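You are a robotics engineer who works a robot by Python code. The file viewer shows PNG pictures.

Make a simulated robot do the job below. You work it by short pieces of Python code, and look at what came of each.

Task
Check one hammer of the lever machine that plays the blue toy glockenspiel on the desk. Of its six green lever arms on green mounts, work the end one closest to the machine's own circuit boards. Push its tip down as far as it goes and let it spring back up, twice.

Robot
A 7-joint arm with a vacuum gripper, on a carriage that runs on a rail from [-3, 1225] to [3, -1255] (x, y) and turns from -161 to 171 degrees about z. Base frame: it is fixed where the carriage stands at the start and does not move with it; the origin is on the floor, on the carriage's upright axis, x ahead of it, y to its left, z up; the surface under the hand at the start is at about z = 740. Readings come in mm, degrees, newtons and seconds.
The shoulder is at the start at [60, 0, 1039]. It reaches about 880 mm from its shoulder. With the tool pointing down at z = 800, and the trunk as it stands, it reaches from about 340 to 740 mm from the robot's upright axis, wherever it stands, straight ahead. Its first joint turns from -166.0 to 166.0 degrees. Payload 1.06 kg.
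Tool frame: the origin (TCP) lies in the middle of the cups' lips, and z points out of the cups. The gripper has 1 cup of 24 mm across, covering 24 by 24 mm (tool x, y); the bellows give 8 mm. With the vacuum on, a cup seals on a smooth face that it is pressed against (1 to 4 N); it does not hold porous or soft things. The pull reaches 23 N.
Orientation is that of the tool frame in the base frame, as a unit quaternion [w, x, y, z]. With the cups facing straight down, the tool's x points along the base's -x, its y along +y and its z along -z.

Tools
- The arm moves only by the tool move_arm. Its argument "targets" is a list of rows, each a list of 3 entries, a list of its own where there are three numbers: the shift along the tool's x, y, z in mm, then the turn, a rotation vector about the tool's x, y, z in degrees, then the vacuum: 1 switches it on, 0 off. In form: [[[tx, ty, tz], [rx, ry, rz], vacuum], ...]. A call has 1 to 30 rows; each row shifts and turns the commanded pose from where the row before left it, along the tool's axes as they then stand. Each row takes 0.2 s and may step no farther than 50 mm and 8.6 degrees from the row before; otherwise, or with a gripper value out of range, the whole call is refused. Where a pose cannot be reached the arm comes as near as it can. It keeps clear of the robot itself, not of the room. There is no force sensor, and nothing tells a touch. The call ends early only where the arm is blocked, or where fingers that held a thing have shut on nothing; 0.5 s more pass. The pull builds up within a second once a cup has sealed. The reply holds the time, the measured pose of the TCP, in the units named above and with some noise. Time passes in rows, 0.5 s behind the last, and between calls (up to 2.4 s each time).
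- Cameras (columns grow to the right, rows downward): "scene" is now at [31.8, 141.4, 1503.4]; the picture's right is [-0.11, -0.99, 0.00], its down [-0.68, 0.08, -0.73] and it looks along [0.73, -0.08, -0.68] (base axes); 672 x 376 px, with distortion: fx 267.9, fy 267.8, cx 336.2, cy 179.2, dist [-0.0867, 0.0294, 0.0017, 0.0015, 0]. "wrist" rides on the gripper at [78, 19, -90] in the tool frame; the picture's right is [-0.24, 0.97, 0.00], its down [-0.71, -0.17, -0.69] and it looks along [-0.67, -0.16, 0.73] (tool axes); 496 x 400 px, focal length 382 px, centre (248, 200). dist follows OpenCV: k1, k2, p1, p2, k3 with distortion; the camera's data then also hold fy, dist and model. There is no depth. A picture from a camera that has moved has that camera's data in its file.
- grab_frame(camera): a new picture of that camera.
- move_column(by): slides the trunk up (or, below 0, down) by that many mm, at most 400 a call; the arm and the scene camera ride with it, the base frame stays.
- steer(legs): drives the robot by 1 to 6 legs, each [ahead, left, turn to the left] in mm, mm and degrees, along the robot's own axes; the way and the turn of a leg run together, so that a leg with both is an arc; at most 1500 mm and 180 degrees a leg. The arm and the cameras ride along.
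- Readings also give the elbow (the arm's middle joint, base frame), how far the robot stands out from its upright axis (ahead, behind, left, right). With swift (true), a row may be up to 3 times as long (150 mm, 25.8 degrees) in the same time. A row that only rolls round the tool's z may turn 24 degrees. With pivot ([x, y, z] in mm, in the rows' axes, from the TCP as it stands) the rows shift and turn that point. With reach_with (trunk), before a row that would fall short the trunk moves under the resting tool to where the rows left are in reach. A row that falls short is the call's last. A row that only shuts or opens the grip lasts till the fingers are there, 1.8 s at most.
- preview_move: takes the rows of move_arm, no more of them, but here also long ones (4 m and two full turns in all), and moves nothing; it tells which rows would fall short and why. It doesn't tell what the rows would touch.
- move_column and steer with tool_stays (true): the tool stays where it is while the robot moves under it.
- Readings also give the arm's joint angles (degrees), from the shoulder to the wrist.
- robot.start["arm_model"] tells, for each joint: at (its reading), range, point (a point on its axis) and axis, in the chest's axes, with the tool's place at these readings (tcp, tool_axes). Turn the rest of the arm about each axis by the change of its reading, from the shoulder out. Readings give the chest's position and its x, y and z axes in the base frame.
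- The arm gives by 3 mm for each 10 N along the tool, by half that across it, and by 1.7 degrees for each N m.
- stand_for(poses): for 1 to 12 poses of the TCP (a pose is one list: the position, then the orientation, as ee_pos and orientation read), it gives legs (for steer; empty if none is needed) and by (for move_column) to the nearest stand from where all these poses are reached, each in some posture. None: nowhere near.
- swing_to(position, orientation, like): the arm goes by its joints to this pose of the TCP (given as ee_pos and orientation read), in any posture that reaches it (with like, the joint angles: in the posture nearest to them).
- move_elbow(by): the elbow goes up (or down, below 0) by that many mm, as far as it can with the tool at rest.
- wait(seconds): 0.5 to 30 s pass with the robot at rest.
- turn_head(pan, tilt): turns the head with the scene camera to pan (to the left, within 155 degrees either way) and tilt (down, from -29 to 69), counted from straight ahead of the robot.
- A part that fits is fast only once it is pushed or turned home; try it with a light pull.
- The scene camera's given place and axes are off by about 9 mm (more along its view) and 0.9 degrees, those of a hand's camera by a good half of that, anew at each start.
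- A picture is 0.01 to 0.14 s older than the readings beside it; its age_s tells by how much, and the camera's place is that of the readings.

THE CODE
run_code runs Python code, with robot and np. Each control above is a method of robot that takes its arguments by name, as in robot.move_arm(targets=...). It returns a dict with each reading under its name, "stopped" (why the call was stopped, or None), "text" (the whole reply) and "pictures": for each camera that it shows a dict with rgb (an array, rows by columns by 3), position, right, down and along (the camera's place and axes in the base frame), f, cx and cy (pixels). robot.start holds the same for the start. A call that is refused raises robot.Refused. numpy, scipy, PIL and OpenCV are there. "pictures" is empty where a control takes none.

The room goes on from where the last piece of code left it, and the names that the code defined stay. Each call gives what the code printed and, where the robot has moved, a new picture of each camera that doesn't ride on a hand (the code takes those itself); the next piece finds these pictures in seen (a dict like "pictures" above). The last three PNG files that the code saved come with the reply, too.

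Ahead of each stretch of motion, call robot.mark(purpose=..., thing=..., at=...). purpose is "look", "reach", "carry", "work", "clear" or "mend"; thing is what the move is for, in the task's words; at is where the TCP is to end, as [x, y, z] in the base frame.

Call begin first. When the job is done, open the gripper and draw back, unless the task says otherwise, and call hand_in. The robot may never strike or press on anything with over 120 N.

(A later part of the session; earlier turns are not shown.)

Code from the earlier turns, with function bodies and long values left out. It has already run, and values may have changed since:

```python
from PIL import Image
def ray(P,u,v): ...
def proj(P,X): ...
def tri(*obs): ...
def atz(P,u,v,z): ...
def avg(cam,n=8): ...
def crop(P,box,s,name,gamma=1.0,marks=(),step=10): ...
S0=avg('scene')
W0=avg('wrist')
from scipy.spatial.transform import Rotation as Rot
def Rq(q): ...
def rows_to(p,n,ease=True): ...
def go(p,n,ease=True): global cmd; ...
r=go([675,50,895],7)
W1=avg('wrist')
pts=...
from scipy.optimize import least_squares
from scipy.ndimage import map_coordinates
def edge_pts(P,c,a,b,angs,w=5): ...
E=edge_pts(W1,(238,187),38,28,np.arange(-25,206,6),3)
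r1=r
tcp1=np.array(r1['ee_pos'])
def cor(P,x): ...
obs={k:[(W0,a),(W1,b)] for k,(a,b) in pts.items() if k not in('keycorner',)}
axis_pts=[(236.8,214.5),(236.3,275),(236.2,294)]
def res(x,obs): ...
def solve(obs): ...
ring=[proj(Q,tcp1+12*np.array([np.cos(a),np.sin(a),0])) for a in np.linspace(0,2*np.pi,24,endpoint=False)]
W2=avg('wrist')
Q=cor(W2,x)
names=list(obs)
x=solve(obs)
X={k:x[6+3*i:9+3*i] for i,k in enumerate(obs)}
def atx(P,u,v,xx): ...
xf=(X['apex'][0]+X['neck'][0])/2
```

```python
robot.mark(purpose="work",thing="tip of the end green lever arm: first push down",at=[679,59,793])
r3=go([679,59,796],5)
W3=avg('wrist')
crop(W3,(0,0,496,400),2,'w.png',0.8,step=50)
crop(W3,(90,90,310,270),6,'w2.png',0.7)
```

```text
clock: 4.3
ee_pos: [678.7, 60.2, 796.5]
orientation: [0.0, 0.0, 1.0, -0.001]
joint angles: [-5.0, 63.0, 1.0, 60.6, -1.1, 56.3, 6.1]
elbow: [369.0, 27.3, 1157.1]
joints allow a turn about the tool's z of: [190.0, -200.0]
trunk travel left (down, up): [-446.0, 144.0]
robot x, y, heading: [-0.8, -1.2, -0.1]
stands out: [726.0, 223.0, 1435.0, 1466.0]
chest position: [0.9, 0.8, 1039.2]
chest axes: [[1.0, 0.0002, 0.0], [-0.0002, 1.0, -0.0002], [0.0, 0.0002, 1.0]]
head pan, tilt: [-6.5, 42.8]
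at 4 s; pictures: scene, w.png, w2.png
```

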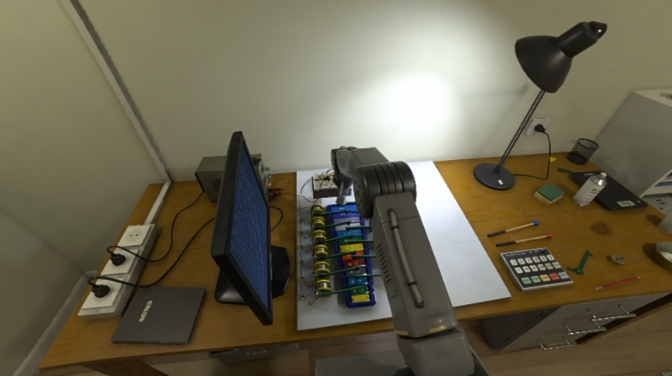

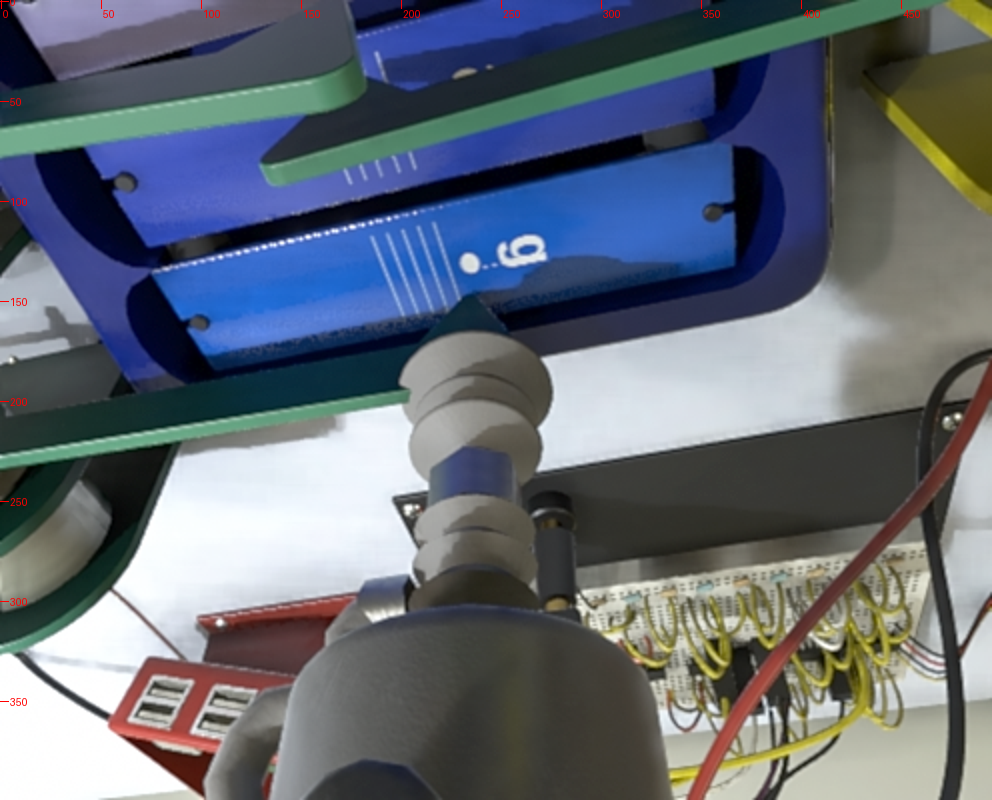

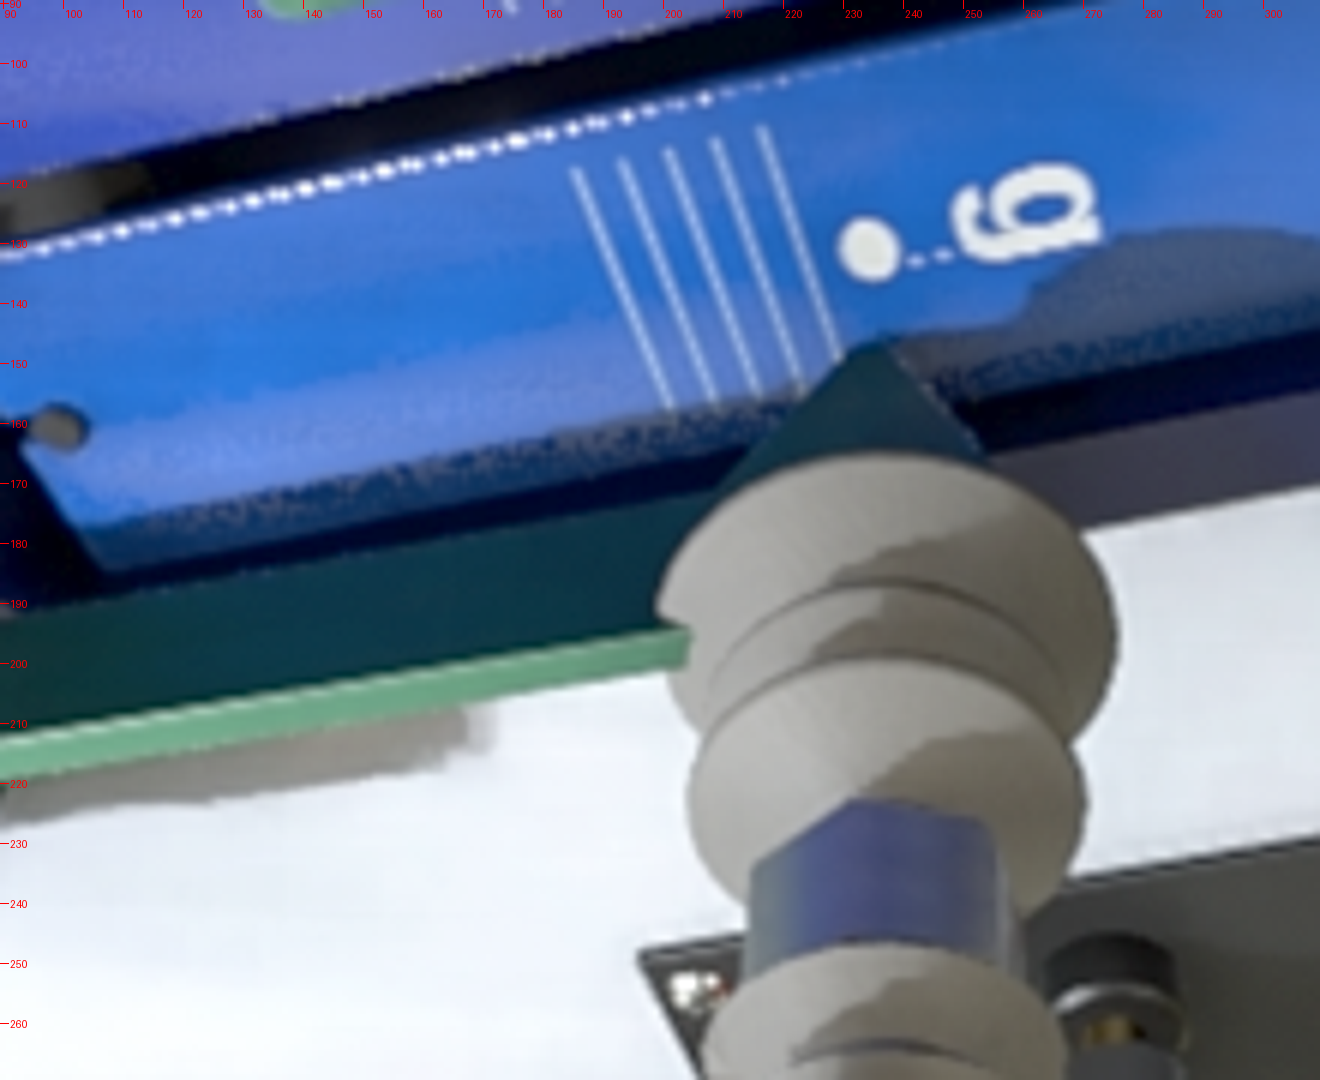

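```python
print('apex',atx(W3,234.5,146.3,xf),'top',atx(W3,200,194.3,xf),atx(W3,100,211.5,xf))
print('dot',proj(cor(W3,x),X['keydot']),'obs 234.5,131', 'pin',proj(cor(W3,x),X['keypin']),'obs 99,160.5')
print(tri((cor(W1,x),257,32),(cor(W2,x),242,89.6),(cor(W3,x),234.5,131)))
t=np.array(r3['ee_pos'])
for h in range(0,9):print(h,proj(cor(W3,x),t+[-11.6,3,h]).round(1))
```

```text
apex [676.3  59.3 774.9] top [676.3  48.2 796.7] [676.3  13.3 794.6]
dot [236.64169295 133.00766193] obs 234.5,131 pin [101.28296541 162.23940955] obs 99,160.5
(array([671.6,  61.1, 773.4]), [0.2, 0.4, 0.5])
0 [238.4 160.7]
1 [238.4 162.8]
2 [238.4 164.9]
3 [238.4 167. ]
4 [238.4 169.2]
5 [238.4 171.4]
6 [238.4 173.7]
7 [238.4 175.9]
8 [238.4 178.2]
at 4 s; pictures: none, as the robot has not moved
```

```python
r4=go([679,59,793],2)
W4=avg('wrist')
crop(W4,(0,0,496,400),2,'w.png',0.8,step=50)
crop(W4,(90,90,310,270),6,'w2.png',0.7)
```

```text
clock: 5.1
ee_pos: [678.9, 59.1, 794.1]
orientation: [0.0, 0.0, 1.0, -0.001]
joint angles: [-4.9, 63.2, 1.0, 60.7, -1.1, 56.1, 6.0]
elbow: [372.4, 28.7, 1155.6]
joints allow a turn about the tool's z of: [190.0, -200.0]
trunk travel left (down, up): [-446.0, 144.0]
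robot x, y, heading: [-0.8, -1.2, -0.1]
stands out: [725.0, 223.0, 1435.0, 1466.0]
chest position: [0.8, 0.7, 1039.2]
chest axes: [[1.0, 0.0, 0.0001], [0.0, 1.0, -0.0001], [-0.0001, 0.0001, 1.0]]
head pan, tilt: [-6.5, 42.8]
at 5 s; pictures: scene, w.png, w2.png
```

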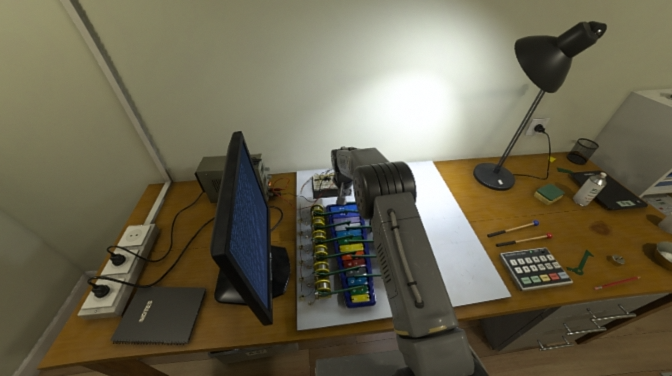

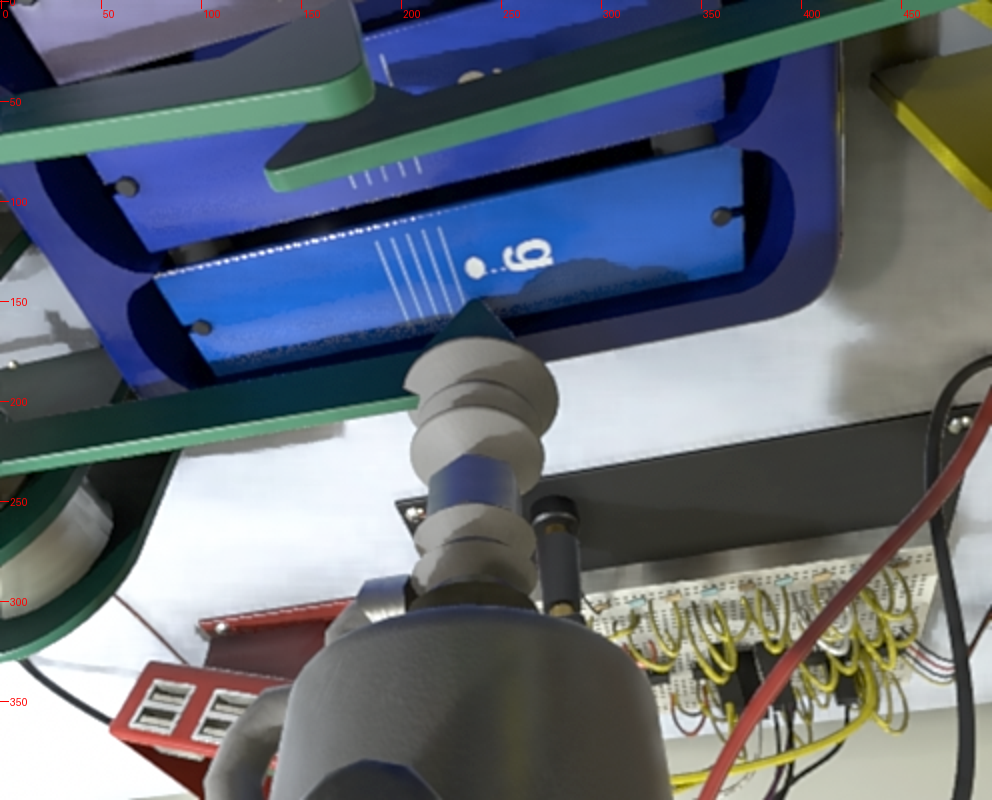

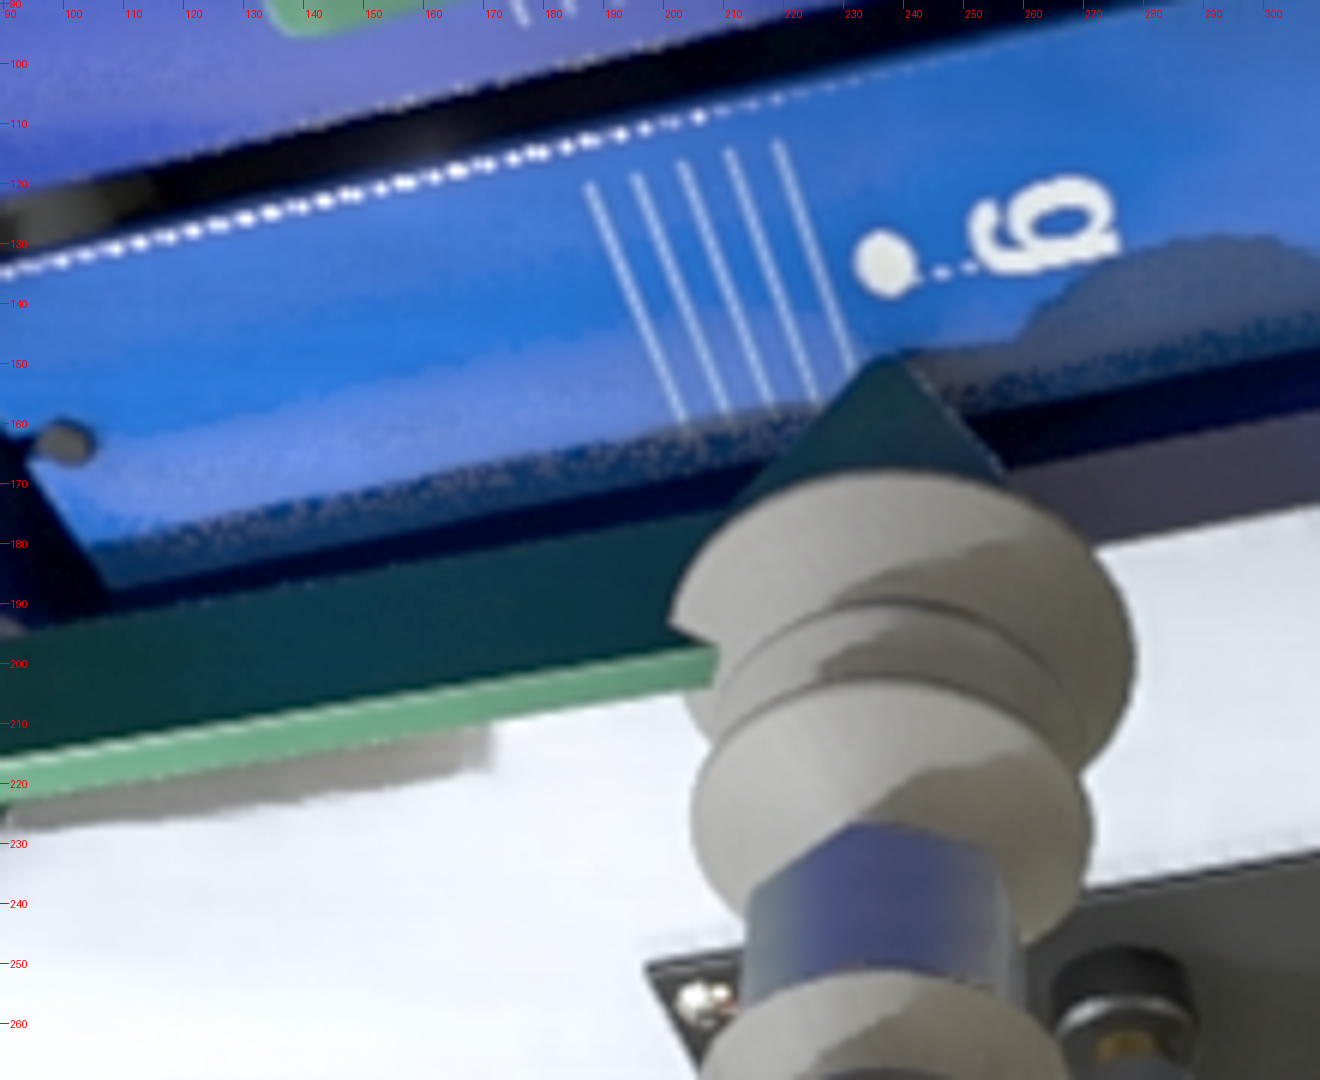

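```python
robot.mark(purpose="work",thing="tip of the end green lever arm: let it spring back up",at=[679,59,826])
r5=go([679,59,826],3)
W5=avg('wrist')
crop(W5,(0,0,496,400),2,'w.png',0.8,step=50,marks=[proj(cor(W5,x),X[k]) for k in('apex','keydot','neck')])
```

```text
clock: 6.2
ee_pos: [680.2, 57.7, 826.9]
orientation: [0.0, 0.0, 1.0, 0.0]
joint angles: [-4.8, 60.0, 1.1, 61.1, -1.1, 58.9, 5.9]
elbow: [363.8, 26.2, 1172.2]
joints allow a turn about the tool's z of: [190.0, -200.0]
trunk travel left (down, up): [-446.0, 144.0]
robot x, y, heading: [-0.8, -1.1, -0.1]
stands out: [726.0, 223.0, 1435.0, 1466.0]
chest position: [1.1, 0.5, 1039.2]
chest axes: [[1.0, 0.0002, -0.0002], [-0.0002, 1.0, 0.0001], [0.0002, -0.0001, 1.0]]
head pan, tilt: [-6.5, 42.8]
at 6 s; pictures: scene, w.png
```

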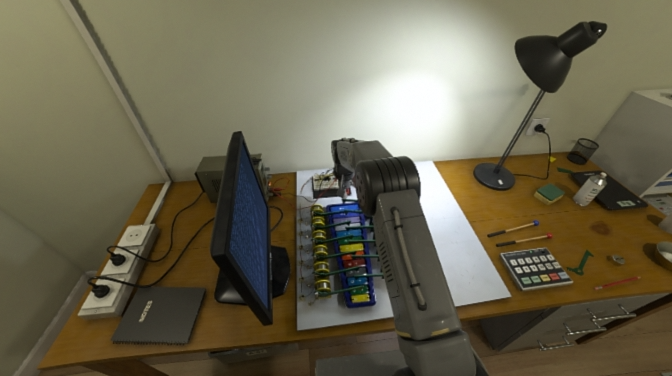

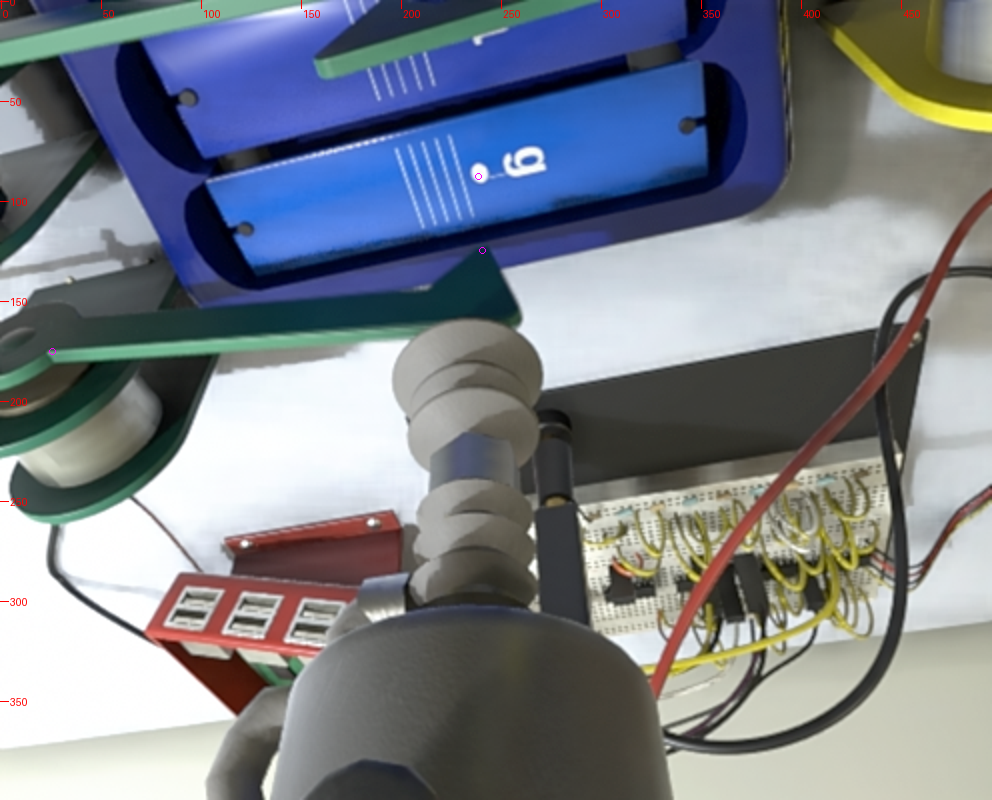

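```python
robot.mark(purpose="work",thing="tip of the end green lever arm: second push down",at=[679,59,793])
r6=go([679,59,793],5)
W6=avg('wrist')
crop(W6,(0,0,496,400),2,'w.png',0.8,step=50)
crop(W6,(90,90,310,270),6,'w2.png',0.7)
```

```text
clock: 7.5
ee_pos: [679.1, 59.3, 794.6]
orientation: [0.0, 0.0, 1.0, -0.001]
joint angles: [-5.0, 63.2, 1.0, 60.6, -1.1, 56.2, 6.1]
elbow: [370.2, 28.2, 1154.7]
joints allow a turn about the tool's z of: [190.0, -200.0]
trunk travel left (down, up): [-446.0, 144.0]
robot x, y, heading: [-0.8, -1.2, -0.1]
stands out: [726.0, 223.0, 1435.0, 1466.0]
chest position: [0.8, 0.8, 1039.3]
chest axes: [[1.0, 0.0001, 0.0001], [-0.0001, 1.0, -0.0002], [-0.0001, 0.0002, 1.0]]
head pan, tilt: [-6.5, 42.8]
at 8 s; pictures: scene, w.png, w2.png
```

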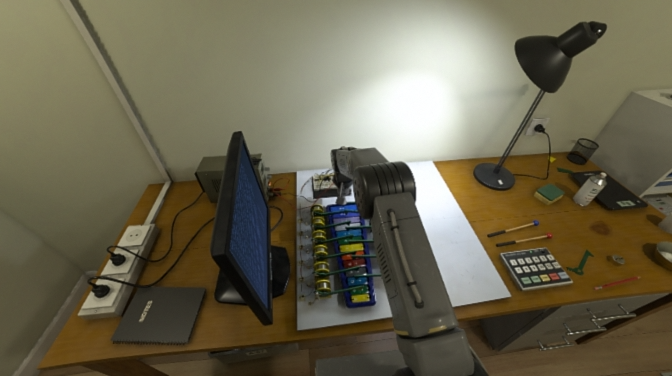

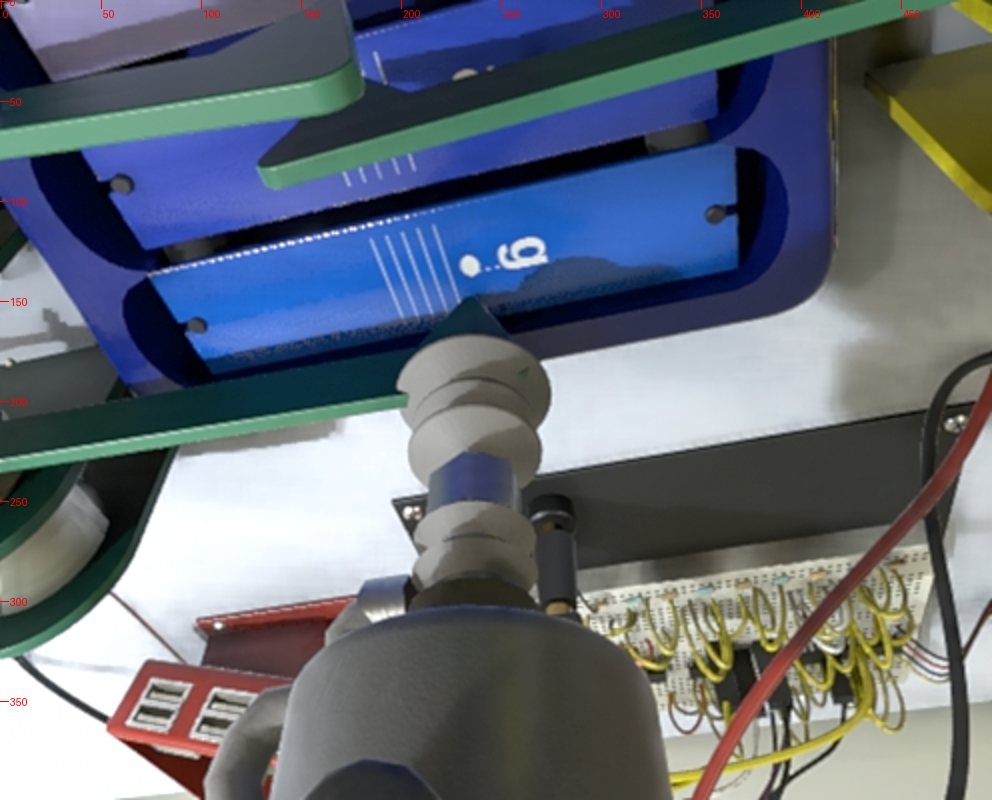

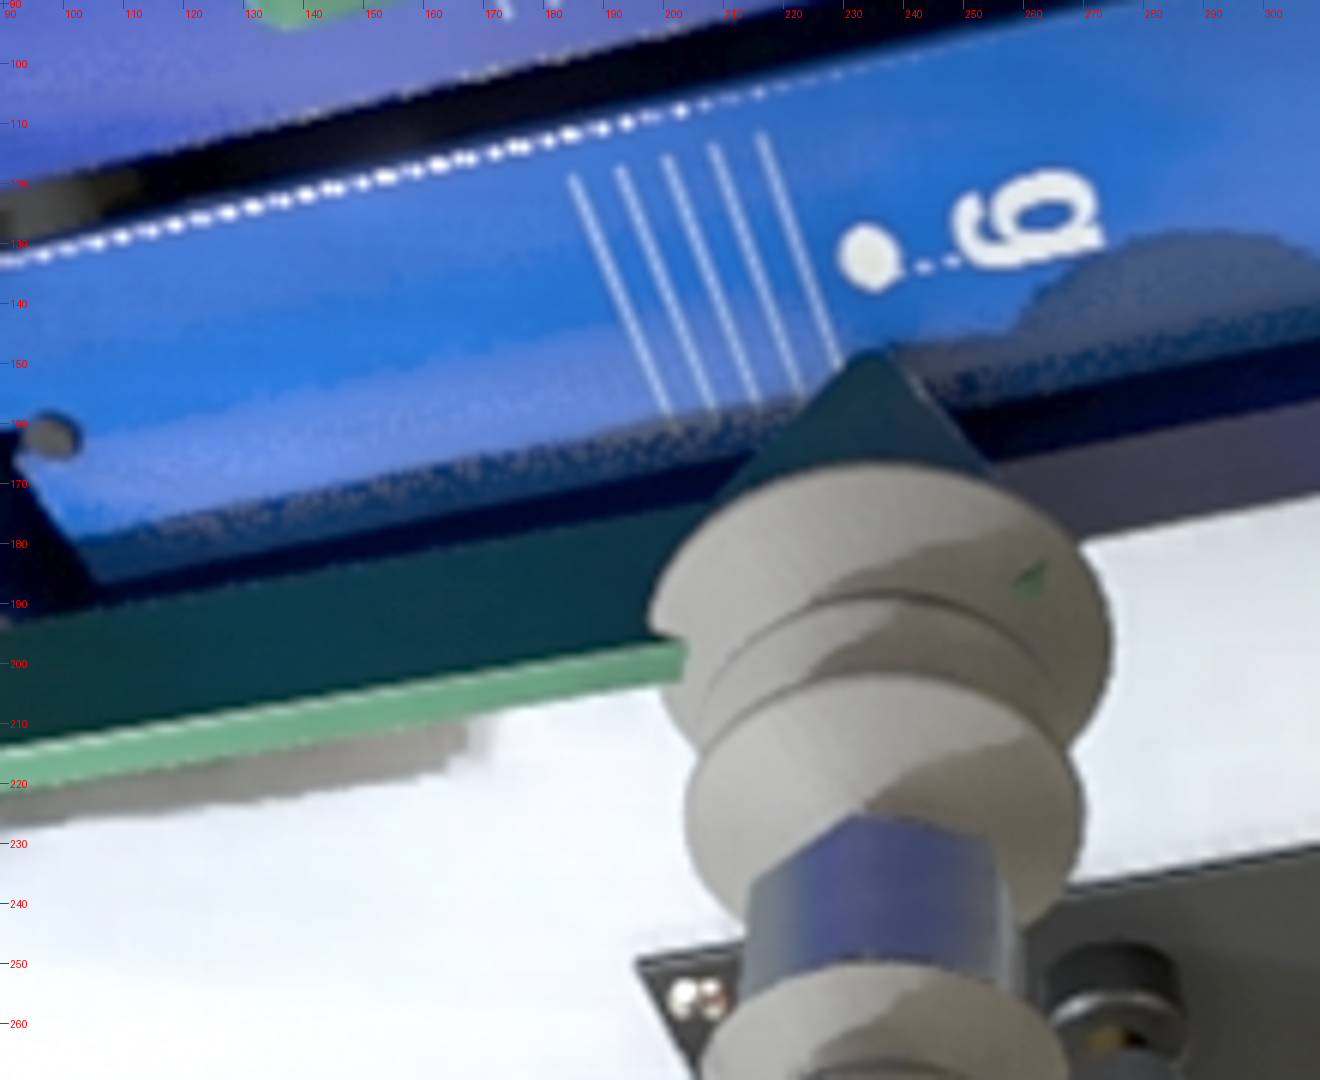

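```python
robot.mark(purpose="clear",thing="tip of the end green lever arm: let it spring back and draw back",at=[639,59,953])
steps=[(0,8),(0,16),(0,24),(6,34),(13,36),(14,29),(7,13)]
r7=robot.move_arm(targets=[[[a,0,-h],[0,0,0],0] for a,h in steps]);print(r7['text'])
W7=avg('wrist');S7=avg('scene')
crop(W7,(0,0,496,400),2,'w.png',0.8,step=50,marks=[proj(cor(W7,x),X[k]) for k in('apex','keydot','neck','tip_end','tipY','bbc2')])
Image.fromarray(np.hstack([S0['rgb'][150:340,280:420],S7['rgb'][150:340,280:420]])).resize((1400,950),Image.BICUBIC).save('s.png')
```

```text
clock: 9.4
ee_pos: [639.3, 58.0, 954.0]
orientation: [0.001, 0.0, 1.0, 0.0]
joint angles: [-5.0, 42.1, 1.1, 72.0, -0.8, 65.8, 6.2]
elbow: [308.6, 22.5, 1262.2]
joints allow a turn about the tool's z of: [190.0, -200.0]
trunk travel left (down, up): [-446.0, 144.0]
robot x, y, heading: [-0.8, -1.2, -0.1]
stands out: [683.0, 223.0, 1435.0, 1466.0]
chest position: [0.9, 0.6, 1039.2]
chest axes: [[1.0, 0.0, 0.0], [0.0, 1.0, 0.0], [0.0, 0.0, 1.0]]
head pan, tilt: [-6.5, 42.8]
at 9 s; pictures: scene, w.png, s.png
```

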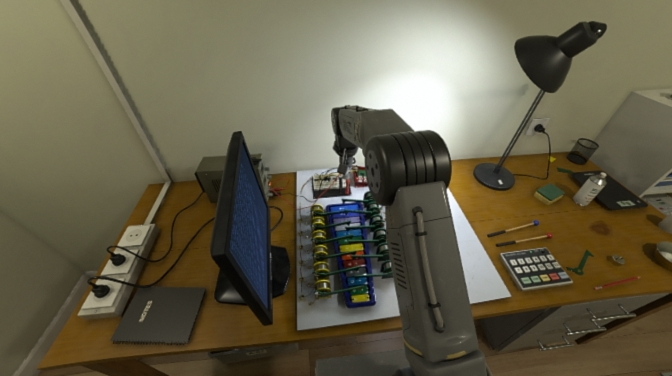

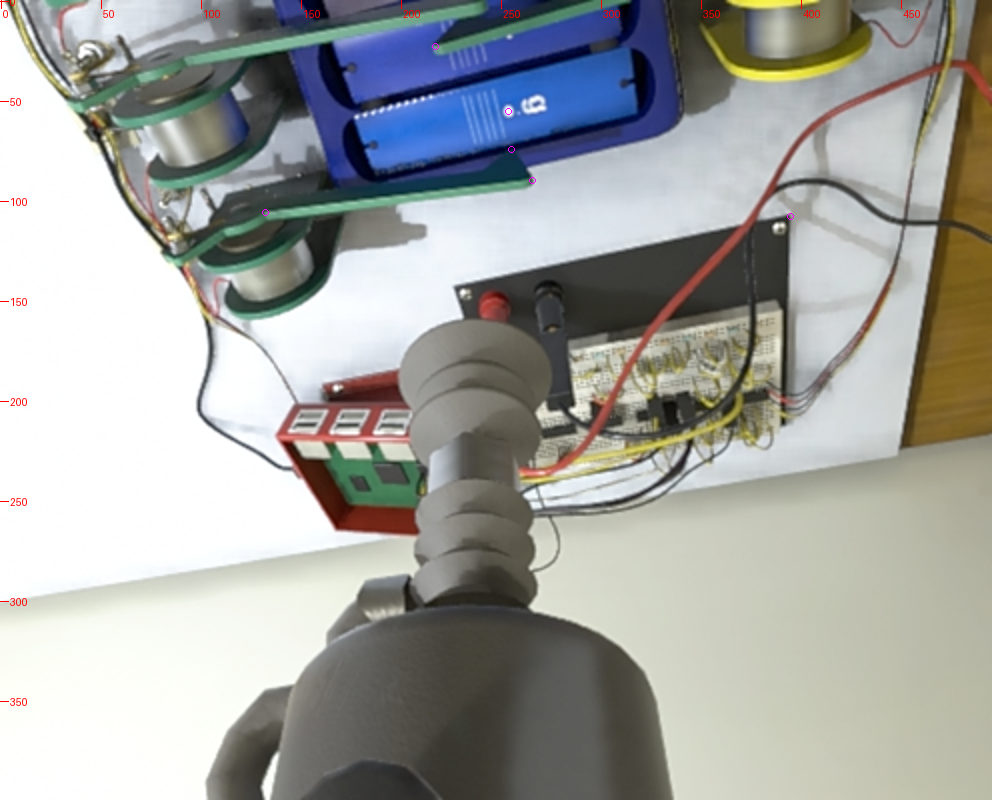

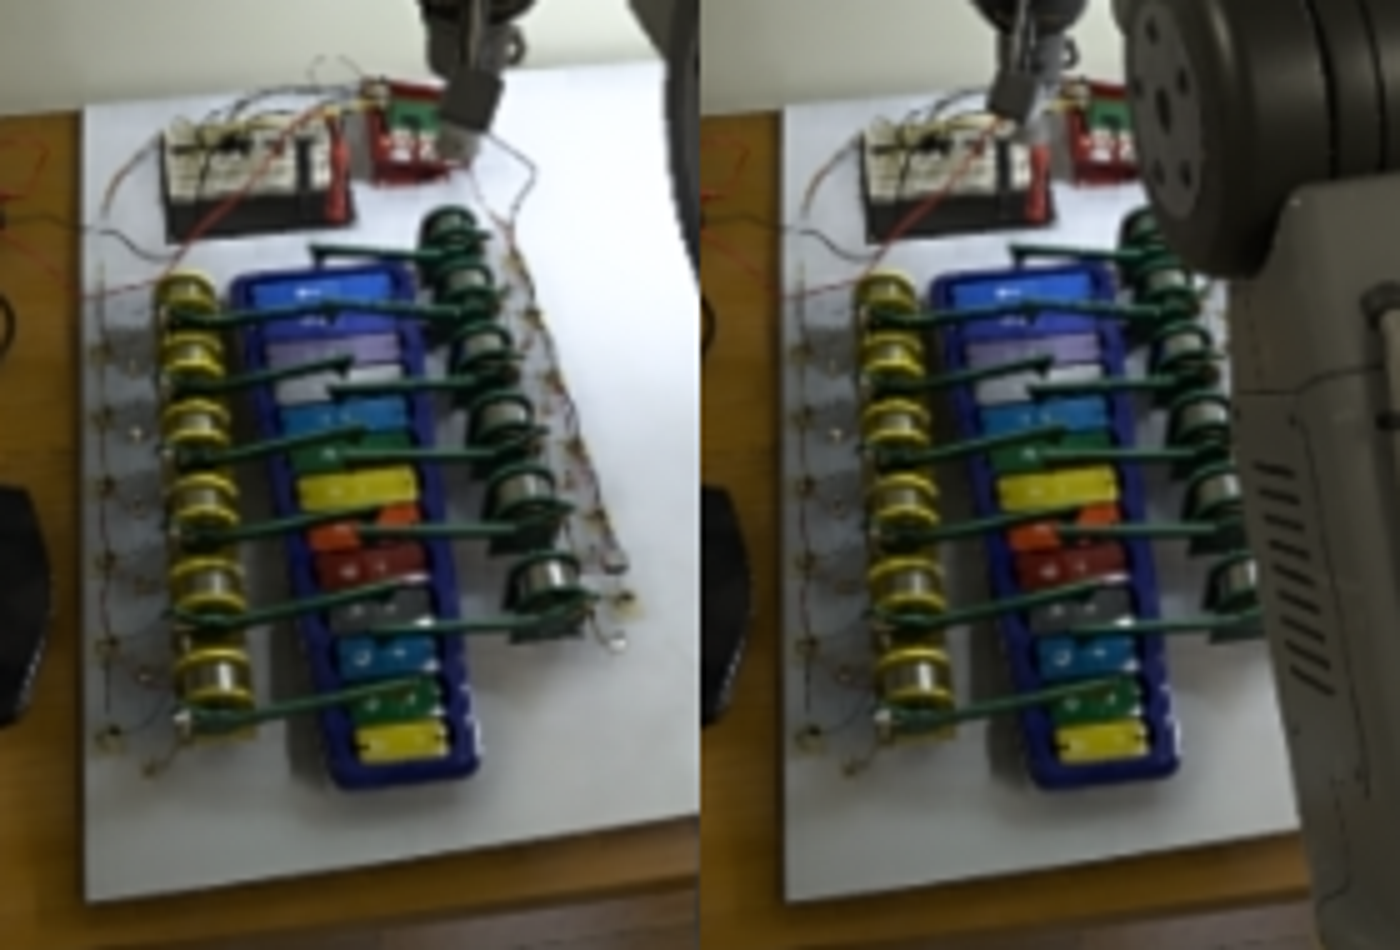

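Request:
hand_in()

```text
Handed in.
```

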